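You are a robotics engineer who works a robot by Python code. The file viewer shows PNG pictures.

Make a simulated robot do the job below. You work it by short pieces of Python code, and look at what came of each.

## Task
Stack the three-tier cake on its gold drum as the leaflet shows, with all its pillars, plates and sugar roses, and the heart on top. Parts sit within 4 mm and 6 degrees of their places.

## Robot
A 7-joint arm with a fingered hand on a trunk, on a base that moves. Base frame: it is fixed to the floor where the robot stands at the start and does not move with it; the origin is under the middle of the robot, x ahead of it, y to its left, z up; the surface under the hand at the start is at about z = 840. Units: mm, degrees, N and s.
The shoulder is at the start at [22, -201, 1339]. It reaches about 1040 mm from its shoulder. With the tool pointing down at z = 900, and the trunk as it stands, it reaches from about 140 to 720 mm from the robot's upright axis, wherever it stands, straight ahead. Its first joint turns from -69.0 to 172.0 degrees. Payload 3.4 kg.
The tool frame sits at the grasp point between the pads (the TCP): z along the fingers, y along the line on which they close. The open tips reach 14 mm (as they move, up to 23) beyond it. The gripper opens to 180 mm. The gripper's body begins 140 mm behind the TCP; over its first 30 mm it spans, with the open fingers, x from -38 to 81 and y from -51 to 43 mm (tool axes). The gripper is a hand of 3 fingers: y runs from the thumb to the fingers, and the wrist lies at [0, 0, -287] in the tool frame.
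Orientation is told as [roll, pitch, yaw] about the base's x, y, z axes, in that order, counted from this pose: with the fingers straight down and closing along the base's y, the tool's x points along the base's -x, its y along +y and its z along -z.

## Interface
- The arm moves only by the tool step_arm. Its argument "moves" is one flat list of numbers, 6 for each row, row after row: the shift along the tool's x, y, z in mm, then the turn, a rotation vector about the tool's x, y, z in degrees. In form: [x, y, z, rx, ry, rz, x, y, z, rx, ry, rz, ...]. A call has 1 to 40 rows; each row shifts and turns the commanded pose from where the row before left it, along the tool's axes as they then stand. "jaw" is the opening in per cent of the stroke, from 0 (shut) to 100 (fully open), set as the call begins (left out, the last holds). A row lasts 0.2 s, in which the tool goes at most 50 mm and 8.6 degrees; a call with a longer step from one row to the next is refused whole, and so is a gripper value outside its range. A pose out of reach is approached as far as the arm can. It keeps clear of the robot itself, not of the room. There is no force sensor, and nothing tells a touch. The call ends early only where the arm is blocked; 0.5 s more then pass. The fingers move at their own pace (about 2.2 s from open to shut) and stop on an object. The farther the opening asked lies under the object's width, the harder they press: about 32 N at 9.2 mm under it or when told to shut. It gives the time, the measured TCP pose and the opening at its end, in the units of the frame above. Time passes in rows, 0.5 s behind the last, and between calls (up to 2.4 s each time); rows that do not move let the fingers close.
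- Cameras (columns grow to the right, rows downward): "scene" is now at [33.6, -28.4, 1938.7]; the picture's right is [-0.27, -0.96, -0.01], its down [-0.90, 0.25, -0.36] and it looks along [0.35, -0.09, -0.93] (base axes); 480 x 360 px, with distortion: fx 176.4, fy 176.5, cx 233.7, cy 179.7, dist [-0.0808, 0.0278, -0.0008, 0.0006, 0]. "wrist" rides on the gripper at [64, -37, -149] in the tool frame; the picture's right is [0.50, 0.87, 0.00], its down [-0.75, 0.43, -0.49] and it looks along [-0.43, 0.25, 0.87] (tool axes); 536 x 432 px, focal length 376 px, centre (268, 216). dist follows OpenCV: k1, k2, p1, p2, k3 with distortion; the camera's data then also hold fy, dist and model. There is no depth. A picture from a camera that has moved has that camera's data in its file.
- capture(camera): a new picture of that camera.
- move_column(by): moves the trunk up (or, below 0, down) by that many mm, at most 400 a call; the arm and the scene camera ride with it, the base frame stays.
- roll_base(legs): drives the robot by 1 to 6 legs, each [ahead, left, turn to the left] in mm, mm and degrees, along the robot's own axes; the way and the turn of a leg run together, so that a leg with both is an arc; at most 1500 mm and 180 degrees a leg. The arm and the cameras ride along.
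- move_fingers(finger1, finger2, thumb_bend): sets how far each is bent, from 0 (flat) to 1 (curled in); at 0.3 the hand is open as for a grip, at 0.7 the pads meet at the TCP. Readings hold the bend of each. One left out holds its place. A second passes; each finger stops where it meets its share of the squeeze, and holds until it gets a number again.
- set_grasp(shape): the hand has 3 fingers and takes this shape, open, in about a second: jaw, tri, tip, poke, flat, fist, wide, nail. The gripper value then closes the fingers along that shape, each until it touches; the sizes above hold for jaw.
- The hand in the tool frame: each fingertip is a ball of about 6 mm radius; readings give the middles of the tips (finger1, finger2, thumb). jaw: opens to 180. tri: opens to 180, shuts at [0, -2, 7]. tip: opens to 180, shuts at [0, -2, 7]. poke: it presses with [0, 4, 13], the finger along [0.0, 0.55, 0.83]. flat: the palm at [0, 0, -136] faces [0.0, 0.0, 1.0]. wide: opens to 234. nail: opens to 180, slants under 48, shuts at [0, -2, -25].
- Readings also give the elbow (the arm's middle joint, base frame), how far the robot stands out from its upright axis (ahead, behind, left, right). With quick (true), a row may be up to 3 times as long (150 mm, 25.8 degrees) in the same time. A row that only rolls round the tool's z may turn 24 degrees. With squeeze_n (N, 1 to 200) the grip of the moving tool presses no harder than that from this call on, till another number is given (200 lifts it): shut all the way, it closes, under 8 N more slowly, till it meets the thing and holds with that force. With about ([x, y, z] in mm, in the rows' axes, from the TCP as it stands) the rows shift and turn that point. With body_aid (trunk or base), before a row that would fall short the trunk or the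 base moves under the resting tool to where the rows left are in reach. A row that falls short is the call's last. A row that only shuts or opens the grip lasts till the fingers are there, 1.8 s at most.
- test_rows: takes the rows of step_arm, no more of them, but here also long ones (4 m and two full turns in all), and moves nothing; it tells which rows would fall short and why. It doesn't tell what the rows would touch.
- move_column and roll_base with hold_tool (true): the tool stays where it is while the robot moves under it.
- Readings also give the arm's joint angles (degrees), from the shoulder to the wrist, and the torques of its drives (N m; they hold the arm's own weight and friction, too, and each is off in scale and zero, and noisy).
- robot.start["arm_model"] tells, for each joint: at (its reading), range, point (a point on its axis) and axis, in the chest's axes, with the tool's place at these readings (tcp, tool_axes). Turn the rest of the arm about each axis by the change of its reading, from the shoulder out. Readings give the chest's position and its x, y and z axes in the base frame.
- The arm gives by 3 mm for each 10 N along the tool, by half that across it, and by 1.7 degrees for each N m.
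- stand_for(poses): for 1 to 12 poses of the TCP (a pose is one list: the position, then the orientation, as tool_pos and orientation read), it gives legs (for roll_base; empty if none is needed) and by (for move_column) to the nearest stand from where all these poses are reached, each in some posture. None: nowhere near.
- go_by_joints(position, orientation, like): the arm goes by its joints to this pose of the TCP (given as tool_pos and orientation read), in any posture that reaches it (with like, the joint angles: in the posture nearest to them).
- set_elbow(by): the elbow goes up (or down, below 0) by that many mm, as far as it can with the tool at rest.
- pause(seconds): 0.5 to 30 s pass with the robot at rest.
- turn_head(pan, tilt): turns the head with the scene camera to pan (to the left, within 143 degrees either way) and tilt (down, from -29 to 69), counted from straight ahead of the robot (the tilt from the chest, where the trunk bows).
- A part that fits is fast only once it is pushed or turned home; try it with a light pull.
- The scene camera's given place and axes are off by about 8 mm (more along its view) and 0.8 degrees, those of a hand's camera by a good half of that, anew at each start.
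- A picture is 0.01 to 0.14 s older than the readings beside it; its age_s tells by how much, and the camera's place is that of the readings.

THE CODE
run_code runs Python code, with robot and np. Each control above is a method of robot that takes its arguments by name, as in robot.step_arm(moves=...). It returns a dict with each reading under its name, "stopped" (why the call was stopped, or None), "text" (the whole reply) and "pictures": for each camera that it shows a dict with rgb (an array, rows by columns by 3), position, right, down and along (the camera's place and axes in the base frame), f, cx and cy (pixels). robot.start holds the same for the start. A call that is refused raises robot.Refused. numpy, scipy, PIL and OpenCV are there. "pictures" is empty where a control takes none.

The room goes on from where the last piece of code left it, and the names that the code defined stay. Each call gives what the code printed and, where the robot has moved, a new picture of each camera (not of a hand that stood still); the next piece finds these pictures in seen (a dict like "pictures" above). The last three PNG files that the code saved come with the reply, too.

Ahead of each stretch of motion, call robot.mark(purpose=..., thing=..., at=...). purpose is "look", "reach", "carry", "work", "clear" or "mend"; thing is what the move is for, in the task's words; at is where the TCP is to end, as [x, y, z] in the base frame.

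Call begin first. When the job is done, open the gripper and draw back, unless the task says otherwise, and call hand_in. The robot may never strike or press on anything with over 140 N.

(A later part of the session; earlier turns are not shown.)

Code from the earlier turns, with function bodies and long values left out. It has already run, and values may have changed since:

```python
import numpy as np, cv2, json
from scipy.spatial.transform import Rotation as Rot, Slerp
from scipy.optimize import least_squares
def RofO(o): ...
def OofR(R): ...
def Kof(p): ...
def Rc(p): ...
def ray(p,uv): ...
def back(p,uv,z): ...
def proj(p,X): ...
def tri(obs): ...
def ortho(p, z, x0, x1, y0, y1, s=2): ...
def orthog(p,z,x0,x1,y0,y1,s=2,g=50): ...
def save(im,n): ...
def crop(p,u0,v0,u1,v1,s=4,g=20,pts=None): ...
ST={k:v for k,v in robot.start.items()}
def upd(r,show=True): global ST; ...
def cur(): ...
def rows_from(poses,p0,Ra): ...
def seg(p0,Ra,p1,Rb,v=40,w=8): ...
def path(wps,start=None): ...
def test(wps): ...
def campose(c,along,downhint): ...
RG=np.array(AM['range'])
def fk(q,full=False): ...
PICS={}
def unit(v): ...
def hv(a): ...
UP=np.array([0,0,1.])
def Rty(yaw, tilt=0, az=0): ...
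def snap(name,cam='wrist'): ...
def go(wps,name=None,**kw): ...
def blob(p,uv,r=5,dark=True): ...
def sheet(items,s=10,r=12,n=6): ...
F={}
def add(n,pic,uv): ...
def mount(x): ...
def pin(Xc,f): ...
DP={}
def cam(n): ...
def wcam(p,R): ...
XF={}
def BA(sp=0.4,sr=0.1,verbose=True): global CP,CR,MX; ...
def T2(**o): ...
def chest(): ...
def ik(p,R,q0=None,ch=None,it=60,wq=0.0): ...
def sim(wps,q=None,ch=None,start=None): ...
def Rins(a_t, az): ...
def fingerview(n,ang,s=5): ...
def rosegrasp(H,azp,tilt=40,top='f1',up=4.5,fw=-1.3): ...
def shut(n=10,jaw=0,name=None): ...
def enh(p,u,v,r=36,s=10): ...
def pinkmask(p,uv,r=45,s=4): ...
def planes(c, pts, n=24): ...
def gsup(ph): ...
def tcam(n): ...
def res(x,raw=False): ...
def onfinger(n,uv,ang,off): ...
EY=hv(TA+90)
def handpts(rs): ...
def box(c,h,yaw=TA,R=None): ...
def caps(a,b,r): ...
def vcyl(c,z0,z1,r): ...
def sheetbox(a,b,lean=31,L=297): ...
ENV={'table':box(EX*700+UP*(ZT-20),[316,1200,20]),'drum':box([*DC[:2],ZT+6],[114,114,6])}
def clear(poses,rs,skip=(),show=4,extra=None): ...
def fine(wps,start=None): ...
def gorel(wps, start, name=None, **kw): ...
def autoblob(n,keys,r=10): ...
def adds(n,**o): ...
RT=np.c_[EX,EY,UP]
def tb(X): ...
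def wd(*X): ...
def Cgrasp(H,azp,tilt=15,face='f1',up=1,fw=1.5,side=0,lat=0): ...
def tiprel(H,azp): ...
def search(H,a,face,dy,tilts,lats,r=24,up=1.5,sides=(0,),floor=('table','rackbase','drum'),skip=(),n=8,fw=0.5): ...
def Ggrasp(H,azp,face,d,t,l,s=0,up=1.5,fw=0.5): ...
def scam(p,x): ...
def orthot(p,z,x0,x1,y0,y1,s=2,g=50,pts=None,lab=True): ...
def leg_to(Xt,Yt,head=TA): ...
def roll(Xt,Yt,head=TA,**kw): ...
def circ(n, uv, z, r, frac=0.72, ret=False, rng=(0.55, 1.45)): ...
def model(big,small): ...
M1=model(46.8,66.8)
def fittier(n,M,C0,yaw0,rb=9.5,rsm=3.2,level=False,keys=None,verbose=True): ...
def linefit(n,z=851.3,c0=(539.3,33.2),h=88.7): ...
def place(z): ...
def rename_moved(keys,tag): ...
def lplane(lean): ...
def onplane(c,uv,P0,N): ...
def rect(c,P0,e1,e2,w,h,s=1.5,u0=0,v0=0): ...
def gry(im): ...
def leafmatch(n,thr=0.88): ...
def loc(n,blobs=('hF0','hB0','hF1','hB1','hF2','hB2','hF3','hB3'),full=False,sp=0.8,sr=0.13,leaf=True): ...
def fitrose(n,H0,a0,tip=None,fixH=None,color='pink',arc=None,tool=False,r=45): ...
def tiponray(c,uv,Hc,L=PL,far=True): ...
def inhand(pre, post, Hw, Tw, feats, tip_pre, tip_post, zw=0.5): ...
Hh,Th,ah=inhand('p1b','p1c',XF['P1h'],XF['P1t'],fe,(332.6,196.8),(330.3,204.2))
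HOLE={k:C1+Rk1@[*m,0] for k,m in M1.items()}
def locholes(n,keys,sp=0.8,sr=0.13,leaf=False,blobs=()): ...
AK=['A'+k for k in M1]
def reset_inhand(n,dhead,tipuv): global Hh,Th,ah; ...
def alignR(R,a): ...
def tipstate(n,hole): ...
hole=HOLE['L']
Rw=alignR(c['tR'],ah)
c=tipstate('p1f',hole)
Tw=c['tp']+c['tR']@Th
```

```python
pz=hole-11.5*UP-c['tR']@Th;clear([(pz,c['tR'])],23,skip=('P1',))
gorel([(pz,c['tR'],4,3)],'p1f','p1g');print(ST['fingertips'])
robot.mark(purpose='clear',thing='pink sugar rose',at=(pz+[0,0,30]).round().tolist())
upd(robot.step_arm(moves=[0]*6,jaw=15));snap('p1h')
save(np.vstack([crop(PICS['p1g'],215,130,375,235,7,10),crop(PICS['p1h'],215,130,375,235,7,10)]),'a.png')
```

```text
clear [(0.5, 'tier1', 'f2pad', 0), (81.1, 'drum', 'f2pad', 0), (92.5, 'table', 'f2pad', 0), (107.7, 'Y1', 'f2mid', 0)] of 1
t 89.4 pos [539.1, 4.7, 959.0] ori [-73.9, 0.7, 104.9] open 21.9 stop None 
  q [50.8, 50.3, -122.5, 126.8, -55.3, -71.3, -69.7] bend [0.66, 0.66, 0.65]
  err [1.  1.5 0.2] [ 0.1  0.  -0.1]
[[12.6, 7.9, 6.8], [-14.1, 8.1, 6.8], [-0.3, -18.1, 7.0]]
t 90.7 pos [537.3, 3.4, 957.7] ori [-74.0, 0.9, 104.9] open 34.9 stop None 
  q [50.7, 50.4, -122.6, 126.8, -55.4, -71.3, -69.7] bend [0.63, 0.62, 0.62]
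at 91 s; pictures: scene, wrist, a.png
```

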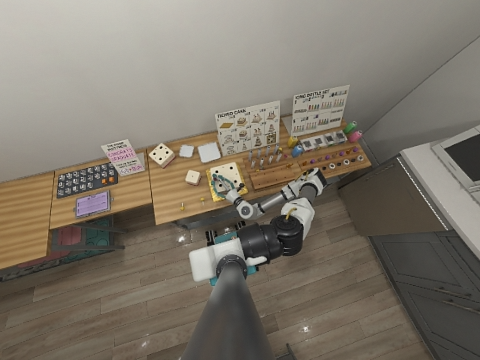

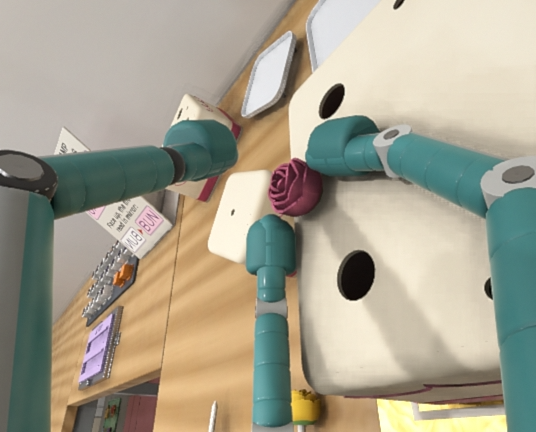

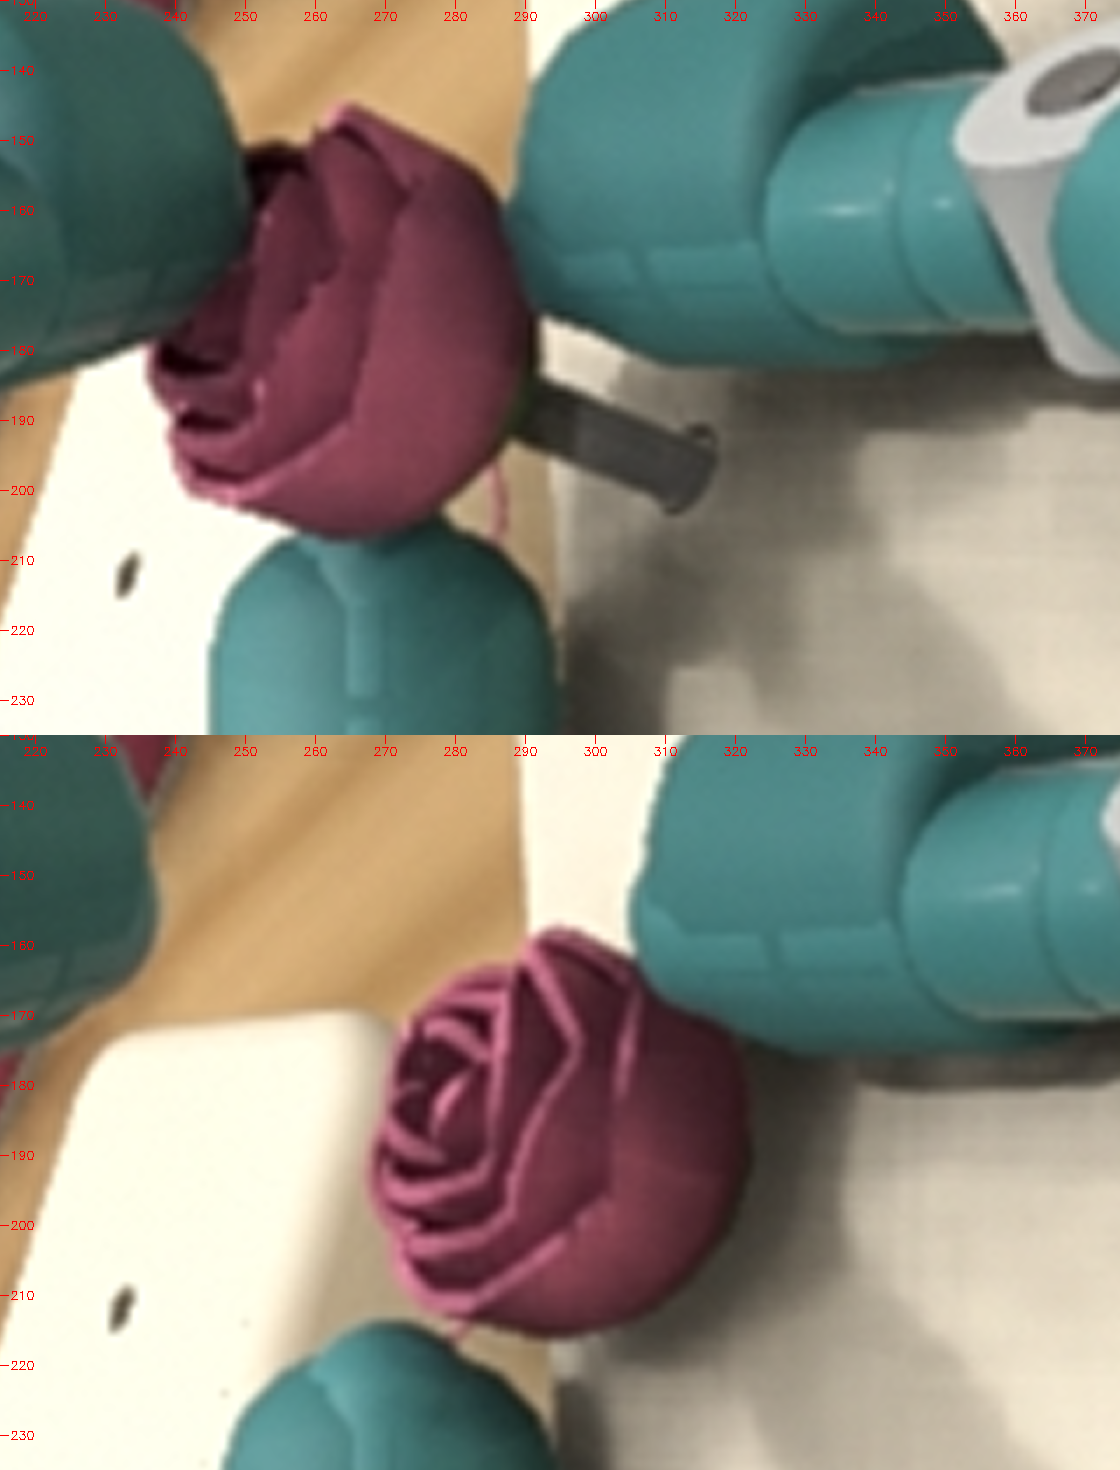

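```python
def seat(n,uv,hole):
    c=cam(n);v=ray(c,uv)[0];s=least_squares(lambda x:proj(c,hole+x[0]*UP)-uv,[10.]);print('head centre over the top %.1f, off axis px'%s.x[0],s.fun);return s.x[0]
locholes('p1h',['AFL','AB','ABL']);seat('p1h',np.array([295.3,187.3]),hole)
locholes('p1g',['AFL','AB','ABL']);seat('p1g',np.array([262.9,177.2]),hole)
c=cam('t1i');print('P2',T2(t1i=(116.5,300),r1=(217.8,92.7),t1g=(62,378.5))[0]@RT,T2(t1i=(99.5,324.5),r1=(213.8,101.5),t1g=(35.5,420))[0]@RT)
save(np.hstack([crop(PICS['t1i'],80,250,160,335,9,10),crop(PICS['t1g'],20,325,105,430,9*85/105,10)[:765]]) if 0 else crop(PICS['t1i'],80,250,160,335,9,10),'a.png');save(crop(PICS['t1g'],15,320,115,430,7,10),'b.png')
```

```text
p1h 2 marks ['AFL', 'ABL'] rms 0.12 [0.01, 0.02, -0.02, 0.82, 0.61, 1.12]
head centre over the top 10.1, off axis px [-0.8  1.9]
p1g 2 marks ['AFL', 'ABL'] rms 0.12 [-0.01, -0.02, -0.02, -0.22, -0.3, 0.3]
head centre over the top 28.4, off axis px [ 0.3 -0.8]
P2 [ 561.9 -220.3  861.9] [ 561.5 -221.2  895.3]
at 91 s; pictures: a.png, b.png
```

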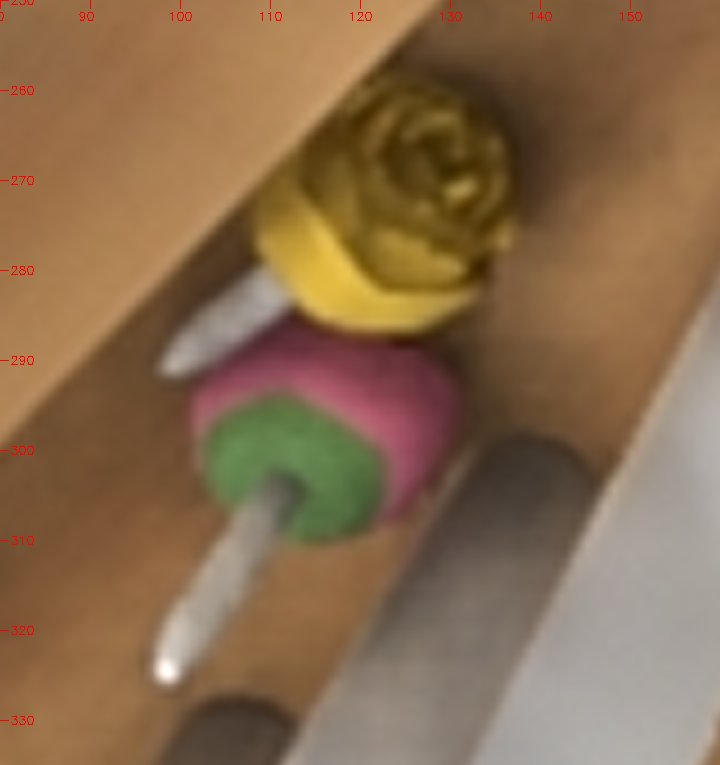

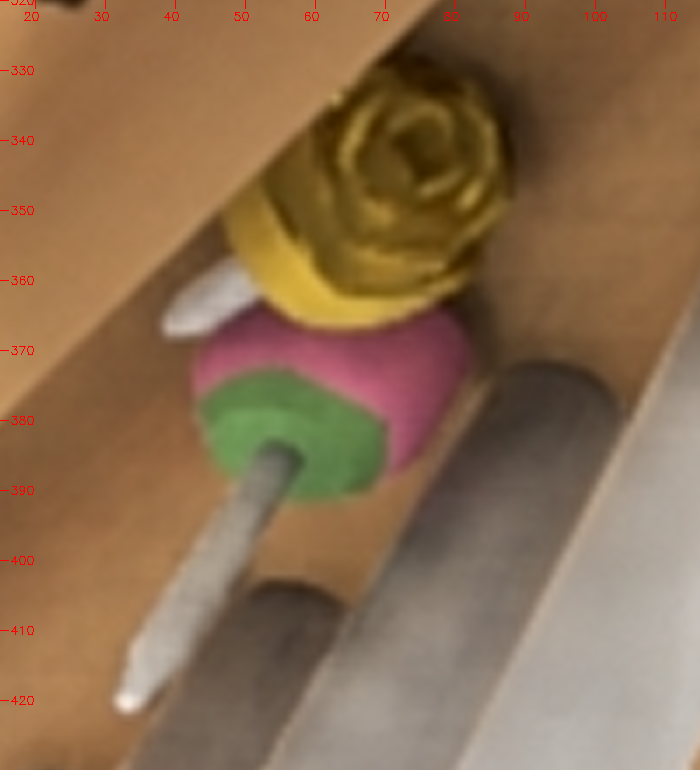

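```python
ENV.pop('P1');ENV['rL']=vcyl(HOLE['L'],932,954,14)
ENV['Y4']=caps(XF['Y4h'],XF['Y4h'],13.5);ENV['Y4p']=caps(XF['Y4h'],wd(640.5,-365,854),2.5);ENV['Y3']=caps(XF['Y3h'],XF['Y3h'],13.5);ENV['Y3p']=caps(XF['Y3h'],XF['Y3t'],2.5)
ENV['leaf']=sheetbox(XF['leafBL'],XF['leafBR'],30,300);ENV['leaf2']=sheetbox(wd(744.6,-517.3,844),wd(744.6,-937,844),30,300)
H=XF['P3h'];a=unit(XF['P3t']-H);print(tb(H),tb(a*100),np.linalg.norm(XF['P3t']-H))
for face in('th','f1'): print(face);search(H,a,face,range(-20,21,5),(-16,-12,-8,-4,0,5),(-12,-8,-4,0,4,8,12),r=25,up=1.5,fw=1,n=8)
```

```text
[ 603.  -412.5  860.3] [ 19.1 -83.5 -51.6] 36.487529764513944
th
[12.2, -10.0, -4.0, -8.0, 0.0, 10.3, (12.2, 'S3', 'thprox'), 5.3]
[11.0, -20.0, 5.0, -4.0, 0.0, 6.5, (11.0, 'L3', 'thprox'), 5.6]
[11.0, 15.0, 5.0, 12.0, 0.0, 5.8, (11.0, 'blue', 'f2mid'), 5.2]
[10.9, 10.0, -4.0, 12.0, 0.0, 10.0, (10.9, 'blue', 'f2mid'), 4.8]
[10.8, 5.0, -8.0, 12.0, 0.0, 9.6, (10.8, 'blue', 'f2pad'), 5.2]
[10.7, 0.0, -8.0, 12.0, 0.0, 9.6, (10.7, 'S3', 'thprox'), 5.9]
[10.5, 10.0, 0.0, 12.0, 0.0, 8.3, (10.5, 'S3', 'thmid'), 5.2]
[9.7, -20.0, 0.0, 0.0, 0.0, 9.2, (9.7, 'yellow', 'f1prox'), 5.4]
f1
[12.2, -10.0, -4.0, -8.0, 0.0, 10.3, (12.2, 'S3', 'f1prox'), 5.3]
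[11.0, -20.0, 5.0, -4.0, 0.0, 6.5, (11.0, 'L3', 'f1prox'), 5.6]
[11.0, 15.0, 5.0, 12.0, 0.0, 5.8, (11.0, 'blue', 'thmid'), 5.2]
[10.9, 10.0, -4.0, 12.0, 0.0, 10.0, (10.9, 'blue', 'thmid'), 4.8]
[10.8, 5.0, -8.0, 12.0, 0.0, 9.6, (10.8, 'blue', 'thpad'), 5.2]
[10.7, 0.0, -8.0, 12.0, 0.0, 9.6, (10.7, 'S3', 'f1prox'), 5.9]
[10.5, 10.0, 0.0, 12.0, 0.0, 8.3, (10.5, 'S3', 'f1mid'), 5.2]
[9.7, -20.0, 0.0, 0.0, 0.0, 9.2, (9.7, 'yellow', 'f2prox'), 5.4]
at 91 s; pictures: none, as the robot has not moved
```

```python
azp=np.degrees(np.arctan2(a[1],a[0]));pg,Rg=Ggrasp(H,azp,'f1',-9,-4,-7,0,1.5,1)
p,R=cur()
wps=[(p+[0,0,35]-8*R[:,2],R,18,8),(wd(540,0,1040),Rty(55,48,15),35,8),(wd(570,-200,1060),Rty(-10,18,15),40,8),(pg-175*Rg[:,2]+30*EY,Rg,40,8),(pg-130*Rg[:,2],Rg,25,8),(pg-60*Rg[:,2],Rg,22,8)]
o=clear(fine(wps)[3:],25);sim(wps+[(pg,Rg)])
def testpath(wps,start=None):
    rows=rows_from([(np.array(w[0],float),w[1]) for w in wps],*cur());t=robot.test_rows(moves=rows);print(t['text'].split('\n')[0:2]);return 'every row' in t['text']
if testpath(wps+[(pg,Rg)]) and o[0][0]>3:
    robot.mark(purpose='reach',thing='pink sugar rose by the pillars',at=pg.round().tolist())
    go(wps,'p3a',jaw=16);print(ST['fingertips'],ST['elbow']);loc('p3a')
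    W=cam('p3a');save(crop(W,0,0,536,432,3,20,proj(W,[XF[k] for k in('P3h','P3t','Y4h','S3','pl3','blueT','yelT','leafBR','leaf2BL')])),'a.png')
```

```text
clear [(15.6, 'rL', 'f2pad', 0), (18.8, 'blue', 'thmid', 88), (19.7, 'yellow', 'f2mid', 88), (21.5, 'L3', 'f1mid', 88)] of 89
  sim [529.9   1.5 994.9] [  53.   54. -123.  133.  -54.  -71.  -73.] err 0.1 elbow [ 241.4 -411.6 1173.6]
  sim [ 532.3  -91.  1040. ] [ 104.   71. -147.  144.   -4.  -55.  -39.] err 93.8 elbow [ 187.9 -467.2 1346. ]
  sim [ 528.2 -293.2 1060. ] [ 141.   81. -147.  135.   82.  -64.  -36.] err 113.5 elbow [ 112.8 -473.3 1382.7]
  sim [ 552.8 -491.1 1042.3] [ 126.   57. -147.   83.  117.  -75.  -22.] err 0.0 elbow [ 251.4 -430.3 1450.3]
  sim [ 542.1 -517.8  997.7] [ 121.   58. -147.   80.  117.  -72.  -26.] err 0.0 elbow [ 255.7 -434.9 1427.9]
  sim [ 533.4 -513.4  928.4] [ 113.   57. -147.   80.  116.  -64.  -26.] err 0.0 elbow [ 268.  -435.3 1400.9]
  sim [ 525.8 -509.6  869. ] [ 105.   55. -147.   78.  117.  -58.  -27.] err 0.0 elbow [ 284.4 -430.9 1374.9]
['would fall short: row 2, 3, 4, 5, 6, 7 (row 2: joint 4 at its end (1 is at the shoulder); short by 60.0 mm and 32.0 degrees; another posture of the arm reaches the last pose; with body_aid the robot looks for a place from which the rows are in reach)', 'fingertips at the last pose, as now bent (base frame): [[528.0, -485.0, 864.0], [544.0, -522.0, 859.0], [503.0, -518.0, 865.0]]']
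at 91 s; pictures: scene, wrist
```

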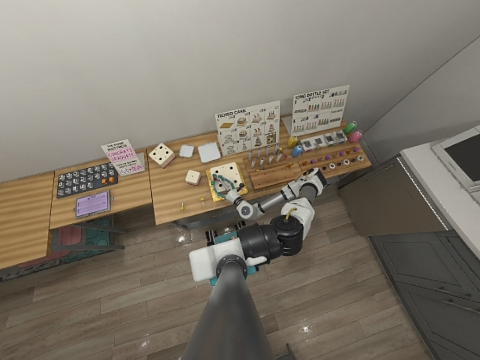

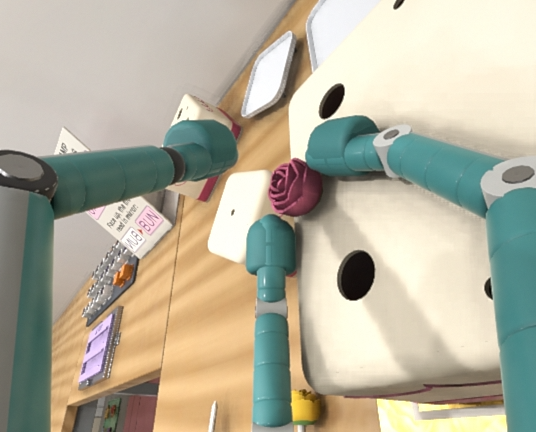

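```python
def fkw(q):
    c,C=chest();p,R=fk(q);return C@p+c,C@R
def jway(s0,q0,goal,qseed=None,n=6,bump=0):
    # way points from pose s0 (joints q0) to goal that follow a straight line in joint space
    best=None
    for sd in ([qseed] if qseed is not None else [[65,55,-80,110,65,-85,k] for k in(-120,-40,40,120)]+[q0]):
        q1,e=ik(goal[0],goal[1],sd,it=150);cost=np.abs((q1-q0)*[1,1,1,1,1,1,0.6]).sum()+1000*(e>1)+20*np.clip(15-np.minimum(q1-RG[:,0],RG[:,1]-q1),0,None).sum()
        if best is None or cost<best[0]: best=(cost,q1,e)
    _,q1,e=best;print('  goal q',q1.round(),'err %.1f'%e)
    pa,Ra=fkw(q0);pb,Rb=fkw(q1);da=s0[0]-pa;db=goal[0]-pb;ra=Rot.from_matrix(s0[1]@Ra.T).as_rotvec();rb=Rot.from_matrix(goal[1]@Rb.T).as_rotvec();out=[]
    for t in np.arange(1,n+1)/n:
        p,R=fkw(q0+(q1-q0)*t);out.append((p+da*(1-t)+db*t+bump*np.sin(np.pi*t)*UP,Rot.from_rotvec(ra*(1-t)+rb*t).as_matrix()@R))
    return out,q1
def smooth(wps,start=None,v=45,w=8.2):
    # rows of even pace through the way points (no stop at each one)
    s0=start or cur();P=[s0]+path([(x[0],x[1],2,0.5) for x in wps],s0);lim=[];q0=s0
    for x in wps:
        m=len(seg(*q0,np.array(x[0],float),x[1],2,0.5));lim+=[(x[2] if len(x)>2 else v,x[3] if len(x)>3 else w)]*m;q0=(np.array(x[0],float),x[1])
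    cost=np.cumsum([max(np.linalg.norm(b[0]-a[0])/l[0],np.degrees(Rot.from_matrix(a[1].T@b[1]).magnitude())/l[1]) for a,b,l in zip(P[:-1],P[1:],lim)])
    n=int(np.ceil(cost[-1]*1.03));idx=[min(np.searchsorted(cost,cost[-1]*k/n-1e-9),len(cost)-1)+1 for k in range(1,n+1)]
    out=[P[i] for i in idx];a=s0
    for b in out:
        if np.linalg.norm(b[0]-a[0])>49.8 or np.degrees(Rot.from_matrix(a[1].T@b[1]).magnitude())>8.55: return smooth([(x[0],x[1],(x[2] if len(x)>2 else v)*0.96,(x[3] if len(x)>3 else w)*0.96) for x in wps],start)
        a=b
    return out
def flow(wps,name=None,start=None,check=True,**kw):
    c=cam(start) if start else None;s0=(c['tp'],c['tR']) if c else cur();ps=smooth(wps,s0);rows=rows_from(ps,*s0)
    if check:
        t=robot.test_rows(moves=rows_from(ps[::int(np.ceil(len(ps)/39))][:-1]+[ps[-1]],*s0))
        if 'every row' not in t['text']: print(t['text']);return None
    for i in range(0,len(rows),240):
        r=robot.step_arm(moves=rows[i:i+240],**kw); upd(r)
        if r['stopped']: break
    p,R=cur(); print('  rows',len(ps),'err',p-ps[-1][0],Rot.from_matrix(R@ps[-1][1].T).as_rotvec(degrees=True),'elbow',ST['elbow'])
    if name: snap(name)
    return r
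p,R=cur();s1=(p+[0,0,35]-5*R[:,2],R);q1,_=ik(*s1)
goal=(pg-150*Rg[:,2]+15*EY,Rg)
J,qg=jway(s1,q1,goal,n=8,bump=20)
for x in J: print(tb(x[0]),OofR(x[1]))
wps=[(*s1,18,8)]+J+[(pg-125*Rg[:,2],Rg,25,8),(pg-60*Rg[:,2],Rg,22,8)]
clear(fine(wps)[3:],25);sim(wps+[(pg,Rg)]);testpath(wps+[(pg,Rg)])
```

```text
goal q [ 77.  67. -77.  83.  89. -97. -18.] err 0.0
[616.1  -6.2 961.9] [-67.3  -1.5  86.1]
[ 681.1 -120.7  950.7] [-62.   -4.4  65.2]
[ 713.2 -235.3  953. ] [-56.7  -8.3  42.8]
[ 713.9 -333.7  960.8] [-49.7 -12.3  19.4]
[ 692.6 -402.7  968.4] [-39.8 -14.7  -4.8]
[ 662.8 -435.7  975.7] [-27.8 -13.1 -28.7]
[ 637.4 -433.6  988.8] [-15.6  -6.1 -49.9]
[ 624.3 -404.9 1017.5] [ -5.1   6.2 -66.3]
  clear [(-15.4, 'L2', 'f1mid', 58), (-15.3, 'L1', 'f1mid', 47), (-13.8, 'L3', 'f1mid', 69), (-12.3, 'L0', 'f1dip', 37)] of 113
  sim [532.6   2.2 994.1] [  53.   54. -123.  132.  -54.  -71.  -72.] err 0.1 elbow [ 243.2 -410.6 1173.3]
  sim [ 606.3 -109.9  961.9] [  55.   56. -116.  127.  -36.  -75.  -67.] err 0.0 elbow [ 242.5 -419.4 1190.9]
  sim [ 651.  -233.7  950.7] [  58.   58. -108.  122.  -17.  -78.  -61.] err 0.0 elbow [ 241.  -427.2 1207.9]
  sim [ 663.3 -352.1  953. ] [  60.   60. -101.  116.    0.  -82.  -55.] err 0.0 elbow [ 239.1 -433.7 1223.8]
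  sim [ 647.5 -449.2  960.8] [ 62.  61. -94. 109.  18. -86. -49.] err 0.0 elbow [ 237.  -438.9 1238. ]
  sim [ 614.9 -513.6  968.4] [ 64.  63. -86. 103.  35. -91. -42.] err 0.0 elbow [ 234.7 -443.2 1250.9]
  sim [ 579.9 -541.1  975.7] [ 66.  64. -79.  96.  51. -95. -34.] err 0.0 elbow [ 231.7 -447.1 1263. ]
  sim [ 555.2 -534.8  988.8] [ 67.  65. -72.  89.  68. -98. -26.] err 0.0 elbow [ 227.5 -450.9 1274.9]
  sim [ 547.2 -504.3 1017.5] [  69.   66.  -65.   83.   85. -101.  -19.] err 0.0 elbow [ 221.1 -454.9 1287.2]
  sim [ 541.5 -517.5  992.8] [ 67.  67. -66.  81.  85. -98. -21.] err 0.0 elbow [ 217.9 -454.8 1280.5]
  sim [ 533.4 -513.4  928.4] [ 61.  66. -67.  81.  83. -91. -21.] err 0.0 elbow [ 212.6 -452.9 1261.5]
  sim [ 525.8 -509.6  869. ] [ 56.  65. -69.  79.  82. -84. -22.] err 0.0 elbow [ 213.2 -448.1 1242.4]
['every row is in reach', 'fingertips at the last pose, as now bent (base frame): [[528.0, -486.0, 864.0], [544.0, -522.0, 859.0], [503.0, -519.0, 865.0]]']
at 91 s; pictures: scene, wrist
```

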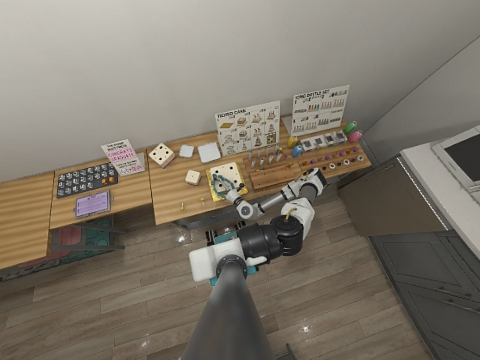

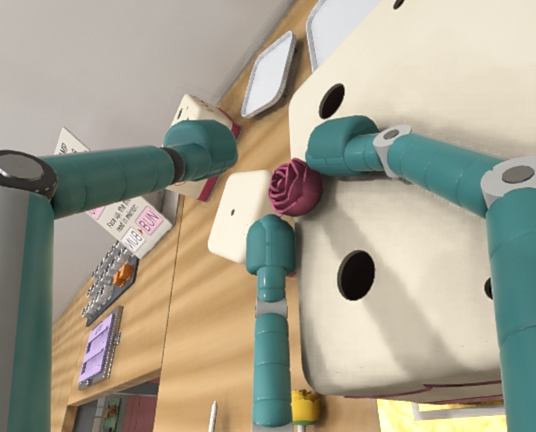

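```python
def level(J,z0,z1,zmid):
    n=len(J);out=[]
    for i,(p,R) in enumerate(J):
        t=(i+1)/n;z=z0+(z1-z0)*t;z=z+(max(zmid,z)-z)*min(1,np.sin(np.pi*t)*1.6);out.append((np.array([p[0],p[1],z]),R))
    return out
J2=level(J,s1[0][2],goal[0][2],1030)
wps=[(*s1,18,8)]+J2+[(pg-125*Rg[:,2],Rg,25,8),(pg-60*Rg[:,2],Rg,22,8)]
o=clear(fine(wps)[3:],25);sim(wps[::3])
if o[0][0]>10:
    robot.mark(purpose='reach',thing='pink sugar rose by the pillars',at=pg.round().tolist())
    if flow(wps,'p3a',jaw=16):
        print(ST['fingertips']);loc('p3a')
        W=cam('p3a');save(crop(W,0,0,536,432,3,20,proj(W,[XF[k] for k in('P3h','P3t','Y4h','S3','pl3','blueT','yelT','leafBR','leaf2BL')])),'a.png')
```

```text
clear [(14.1, 'rL', 'f2pad', 0), (18.8, 'blue', 'thpad', 111), (19.7, 'yellow', 'f2mid', 112), (21.5, 'L3', 'f1mid', 112)] of 113
  sim [532.6   2.2 994.1] [  53.   54. -123.  132.  -54.  -71.  -72.] err 0.1 elbow [ 243.2 -410.6 1173.3]
  sim [ 663.3 -352.1 1030. ] [ 66.  63. -98. 124.   7. -87. -61.] err 0.0 elbow [ 232.2 -445.  1254.4]
  sim [ 579.9 -541.1 1030. ] [  71.   65.  -78.   98.   54. -100.  -36.] err 0.0 elbow [ 230.  -451.3 1282.7]
  sim [ 541.5 -517.5  992.8] [ 68.  67. -67.  81.  85. -98. -21.] err 0.0 elbow [ 217.9 -455.2 1282.8]
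t 98.2 pos [533.7, -512.3, 927.4] ori [-5.3, 6.6, -66.2] open 38.0 stop None 
  q [62.9, 67.0, -69.5, 82.8, 84.5, -90.9, -19.4] bend [0.62, 0.62, 0.62]
  rows 31 err [ 0.3  1.1 -1. ] [0.3 0.3 0.1] elbow [210.7, -458.5, 1267.6]
[[21.5, 13.0, 7.0], [-21.2, 13.0, 6.6], [0.2, -25.1, 7.9]]
p3a 6 marks [] rms 0.13 [0.03, -0.01, -0.1, 0.09, -1.16, -0.03]
at 98 s; pictures: scene, wrist, a.png
```

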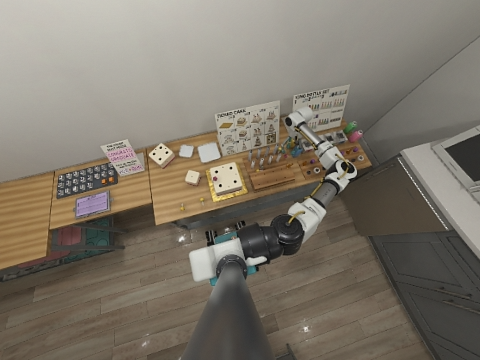

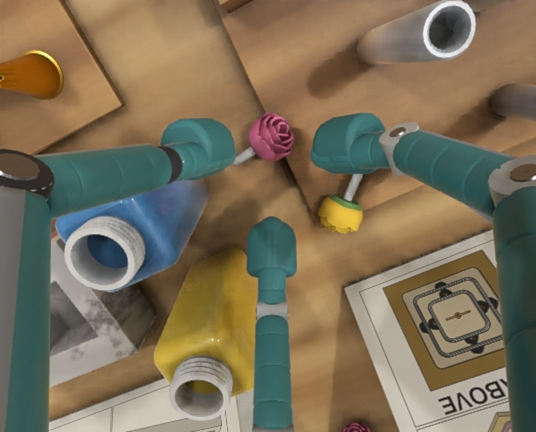

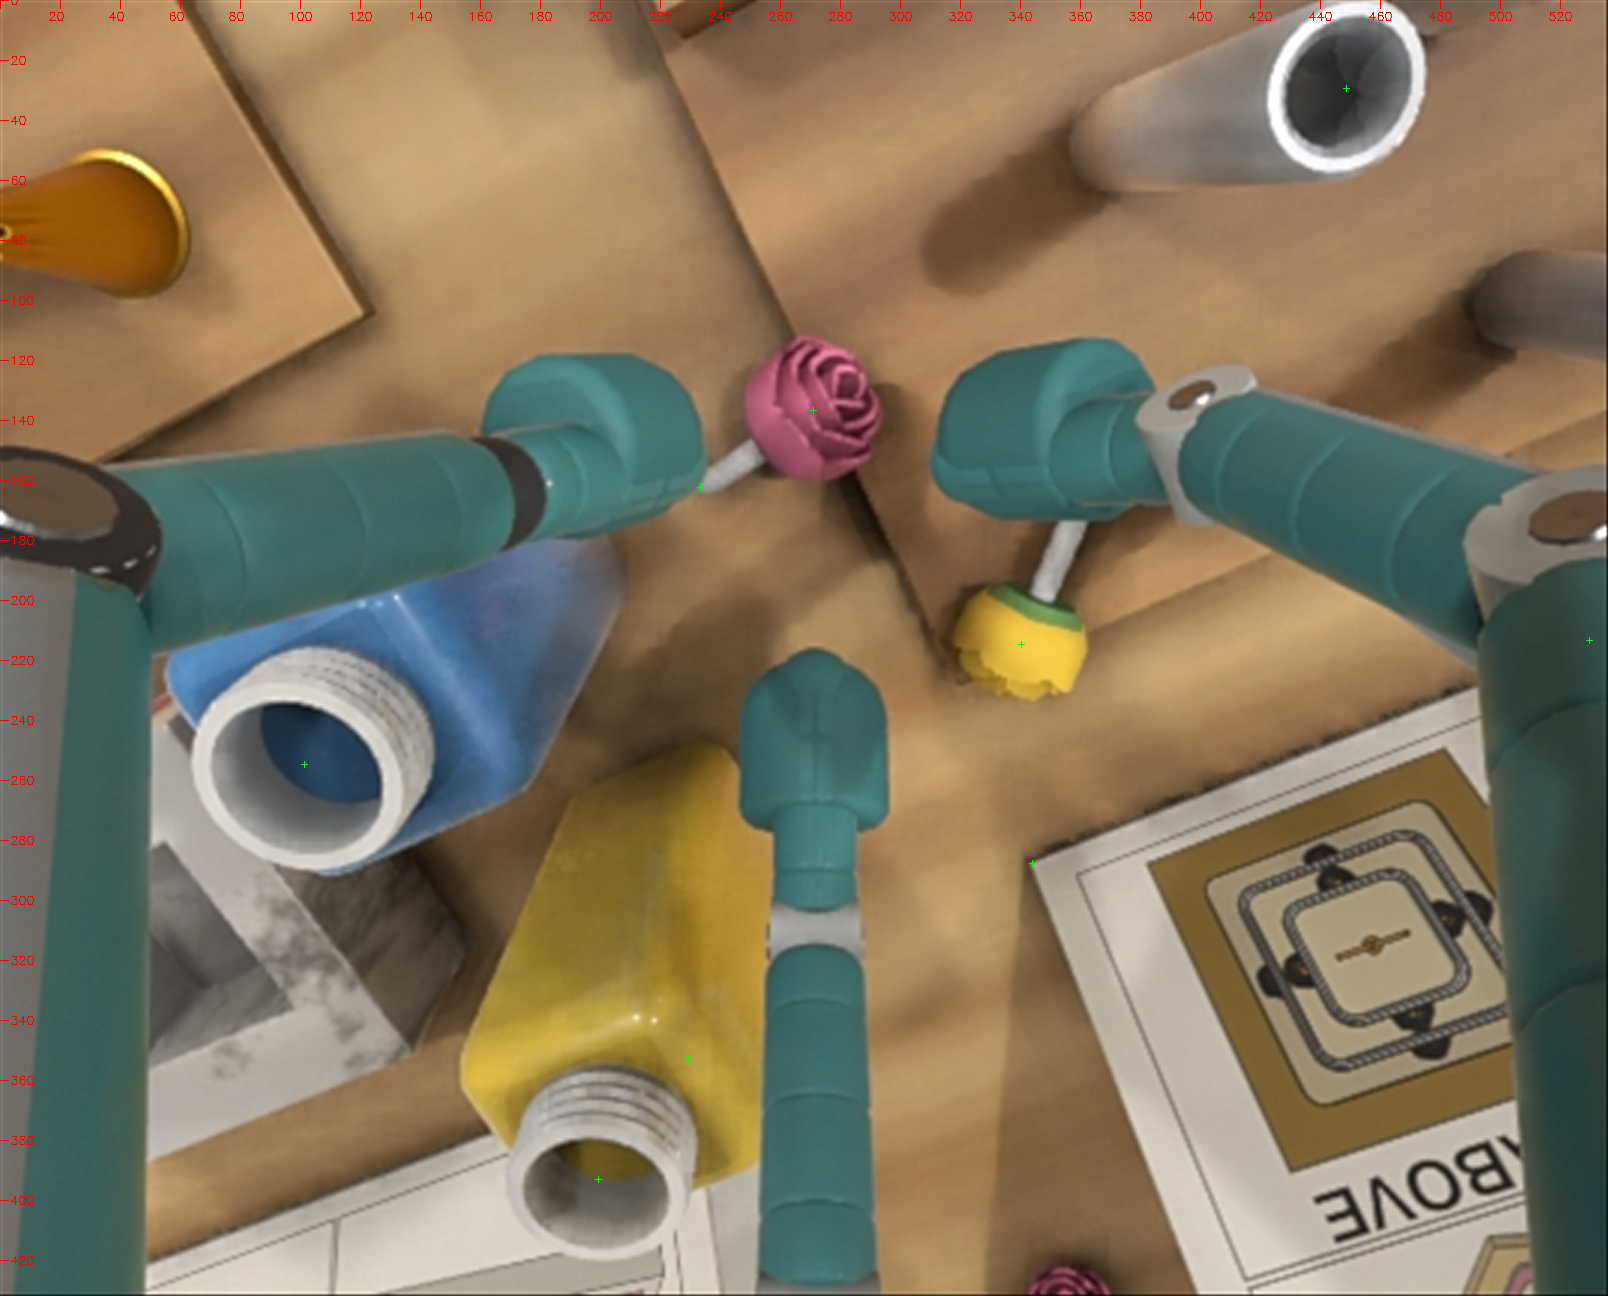

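```python
adds('P3h',p3a=(271.3,136.8));adds('Y4h',p3a=(340,214));adds('S3',p3a=(448.7,29));adds('blueT',p3a=(100.3,257));adds('yelT',p3a=(199,394.5));adds('leafBR',p3a=(344.3,287.3))
BA(0.8,0.15,False);H=XF['P3h'];print(tb(H),DP['p3a'])
pg,Rg=Ggrasp(H,azp,'f1',-9,-4,-7,0,1.2,1);clear([(pg,Rg)],25)
gorel([(pg-10*Rg[:,2],Rg,18,5),(pg,Rg,5,5)],'p3a','p3b');tiprel(H,azp);loc('p3b')
W=cam('p3b');save(crop(W,190,120,350,250,8,10,proj(W,[H,XF['P3t'],W['tp']+7.3*W['tR'][:,2]])),'a.png')
```

```text
mount [-0.16, 0.32, -0.21, -6.11, 1.04, 6.19, 0.16] sd [0.07, 0.07, 0.06, 0.38, 0.35, 0.6, 0.17] rms 0.22 tips [[0.1, 1.3], [0.0, -0.9]]
[ 603.1 -412.   860.6] [-0.  -0.1 -0.2  0.1 -0.7 -0.5]
  clear [(10.1, 'S3', 'f1prox', 0), (10.4, 'rackbase', 'f1ball', 0), (12.3, 'table', 'f2ball', 0), (13.9, 'yellow', 'f2prox', 0)] of 1
t 99.7 pos [524.9, -507.8, 870.6] ori [-5.3, 6.0, -66.4] open 38.0 stop None 
  q [57.6, 66.0, -70.6, 82.0, 82.4, -84.5, -19.2] bend [0.62, 0.62, 0.62]
  err [-1.1  1.4  1.6] [-0.3  0.1 -0.1]
  tips rel [[-25.1, 3.6, 4.1], [14.7, 18.5, 0.0], [8.3, -24.5, 4.5]]
p3b 2 marks [] rms 0.09 [-0.0, -0.03, -0.04, 0.44, -0.7, 0.41]
at 100 s; pictures: scene, wrist, a.png
```

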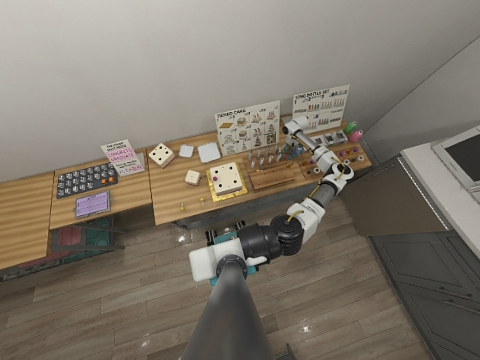

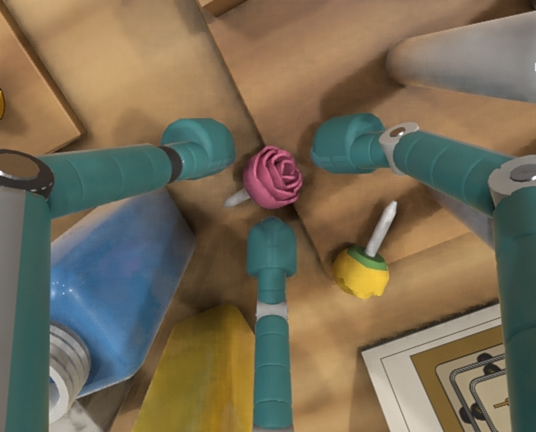

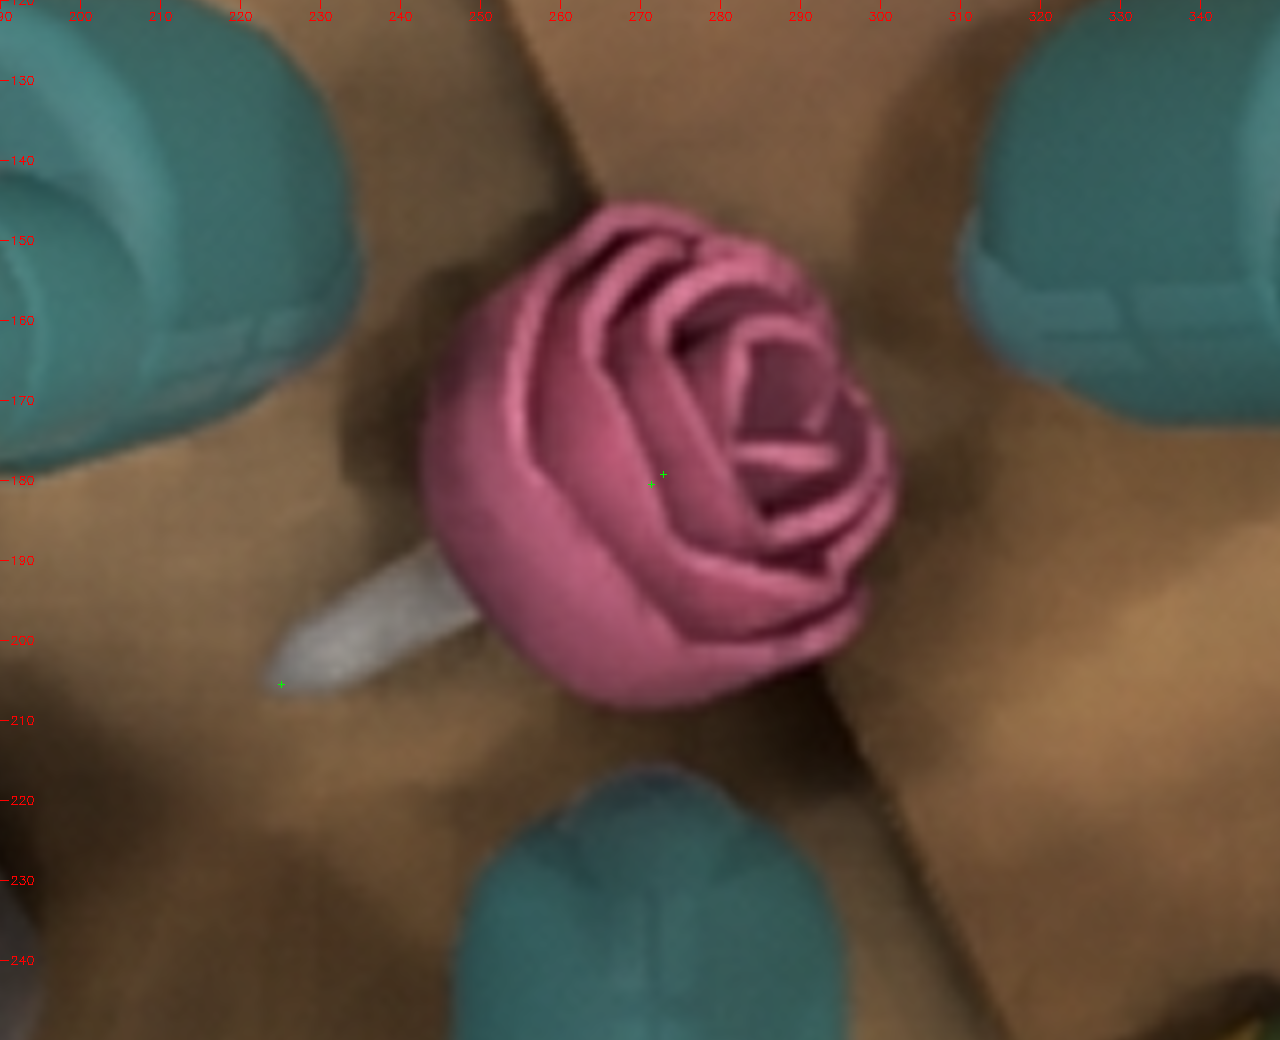

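```python
adds('P3h',p3b=(271.8,177.5));adds('P3t',p3b=(223.2,205.8));del F['P3t']['r1'];adds('Y4h',p3b=(361,271.5));adds('Y4t',p3b=(394.5,201.3),w0=(237.3,273.2));adds('leafBR',p3b=(361.5,351))
BA(0.8,0.15,False);print(tb(XF['P3h']),tb(XF['P3t']),np.linalg.norm(XF['P3h']-XF['P3t']),DP['p3b'],tb(XF['Y4h']),tb(XF['Y4t']))
upd(robot.step_arm(moves=[0,0,1.5,0,0,0]));snap('p3c')
shut(6,name='p3d');tiprel(H,azp)
save(np.vstack([crop(PICS['p3c'],205,138,330,218,10,10),crop(PICS['p3d'],205,138,330,218,10,10)]),'a.png')
```

```text
mount [-0.15, 0.3, -0.2, -6.21, 1.13, 6.22, 0.16] sd [0.07, 0.07, 0.06, 0.37, 0.34, 0.6, 0.16] rms 0.23 tips [[0.2, 1.2], [0.1, -1.0]]
[ 602.7 -412.   860.5] [ 609.7 -443.3  842.9] 36.541120519784826 [-0.   0.   0.   0.9 -0.8  0. ] [ 664.4 -393.9  860.1] [ 636.8 -367.   859.8]
t 100.2 pos [524.9, -508.3, 868.4] ori [-5.3, 6.0, -66.4] open 38.0 stop None 
  q [57.4, 66.0, -70.6, 82.1, 82.3, -84.3, -19.1] bend [0.62, 0.62, 0.62]
t 101.5 pos [524.9, -508.2, 868.7] ori [-5.3, 6.0, -66.4] open 22.4 stop None 
  q [57.4, 66.0, -70.6, 82.1, 82.3, -84.3, -19.1] bend [0.65, 0.65, 0.65]
  tips [[14.9, 8.3, 6.5], [-14.8, 9.3, 7.3], [-0.6, -14.7, 6.6]]
  tips rel [[-16.9, 1.6, 2.5], [10.4, 12.7, -1.5], [5.8, -14.4, 2.8]]
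at 102 s; pictures: scene, wrist, a.png
```

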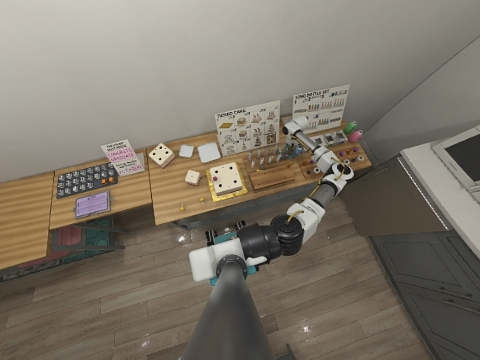

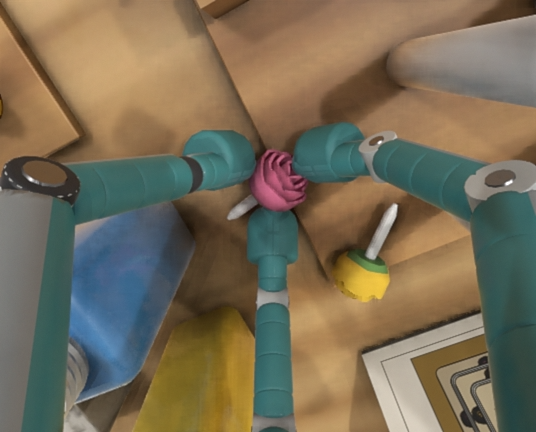

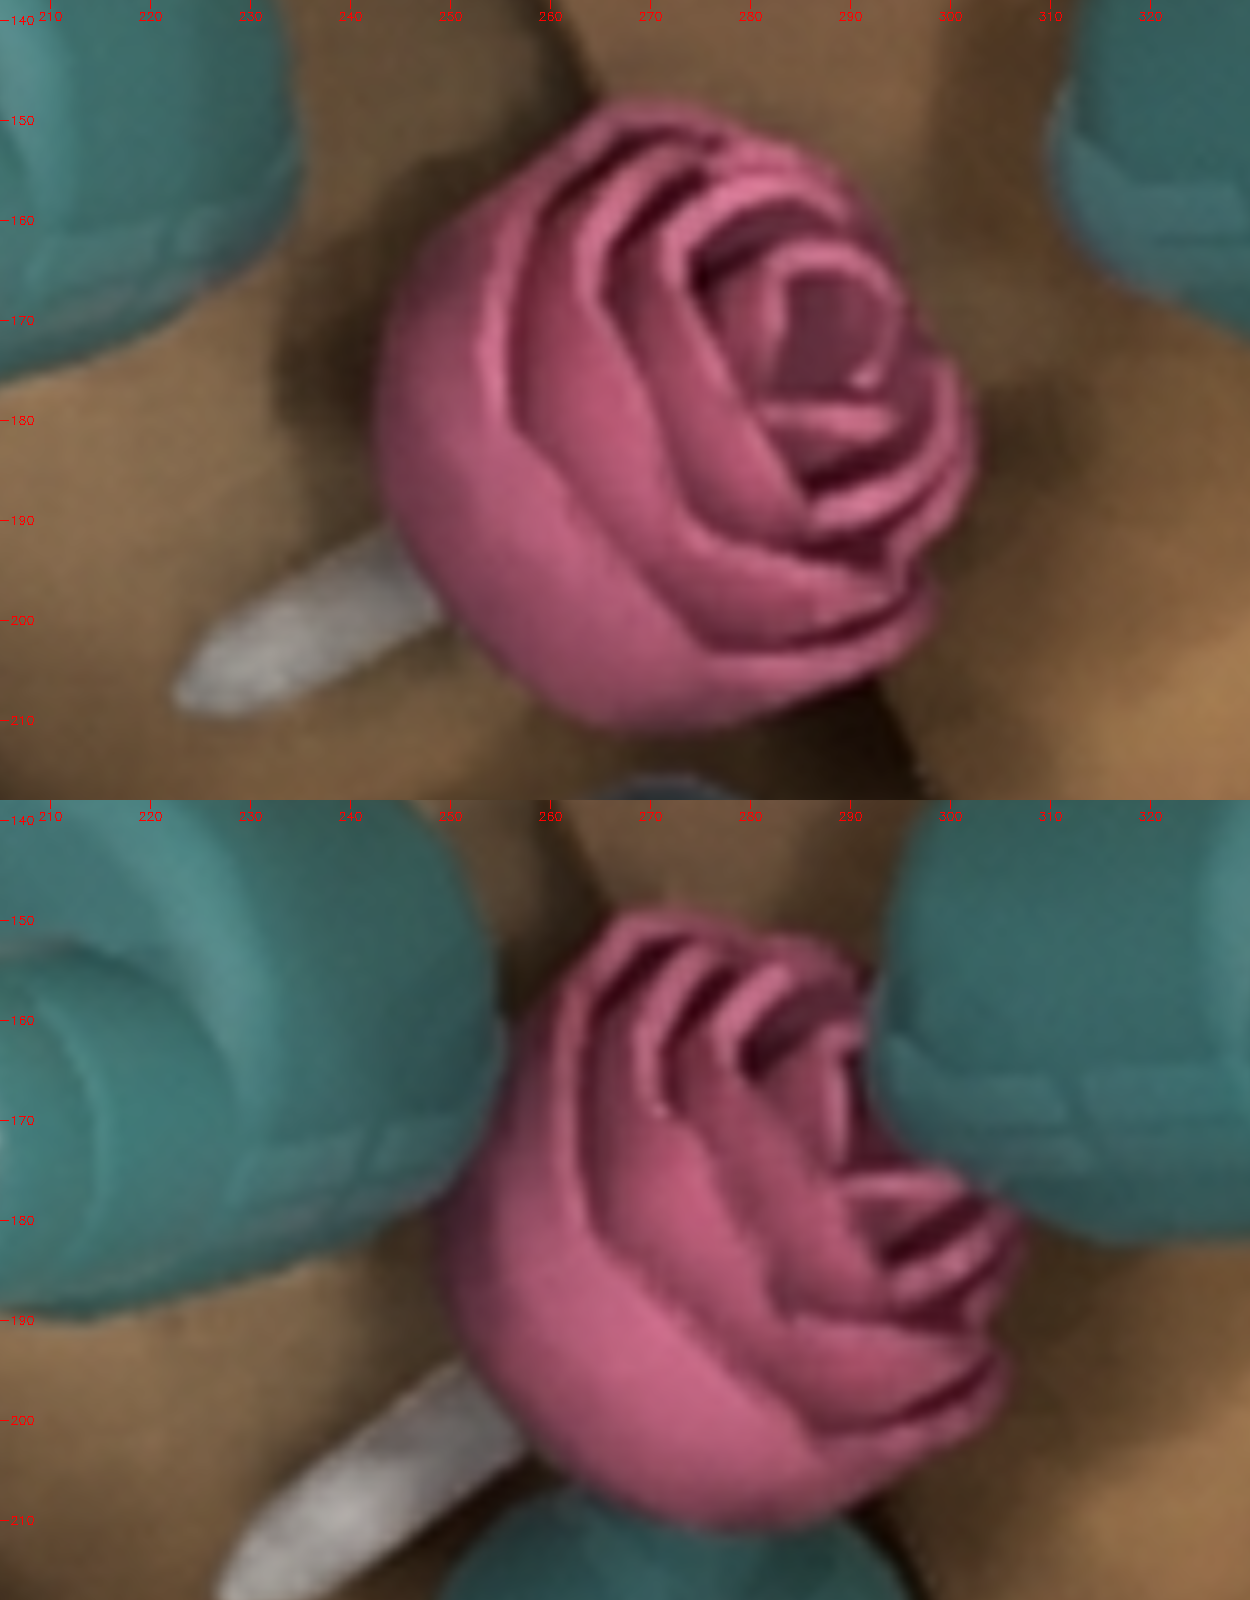

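```python
save(np.hstack([crop(PICS['p3c'],212,188,262,228,14,10),crop(PICS['p3d'],212,188,262,228,14,10)]),'a.png')
DP['p3c']=np.zeros(6);adds('P3h',p3c=(272,179.6));adds('Y4h',p3c=(361.7,273.8));leafmatch('p3c');loc('p3c',blobs=());print(tb(back(cam('p3c'),(222.4,208.2),841.2)),np.linalg.norm(back(cam('p3c'),(222.4,208.2),841.2)-XF['P3h']))
```

```text
p3c 3 marks ['P3h', 'Y4h'] rms 0.36 [0.01, 0.01, 0.01, 0.63, -0.14, 0.19]
[ 610.3 -444.1  841.2] 38.21754861336799
at 102 s; pictures: a.png
```

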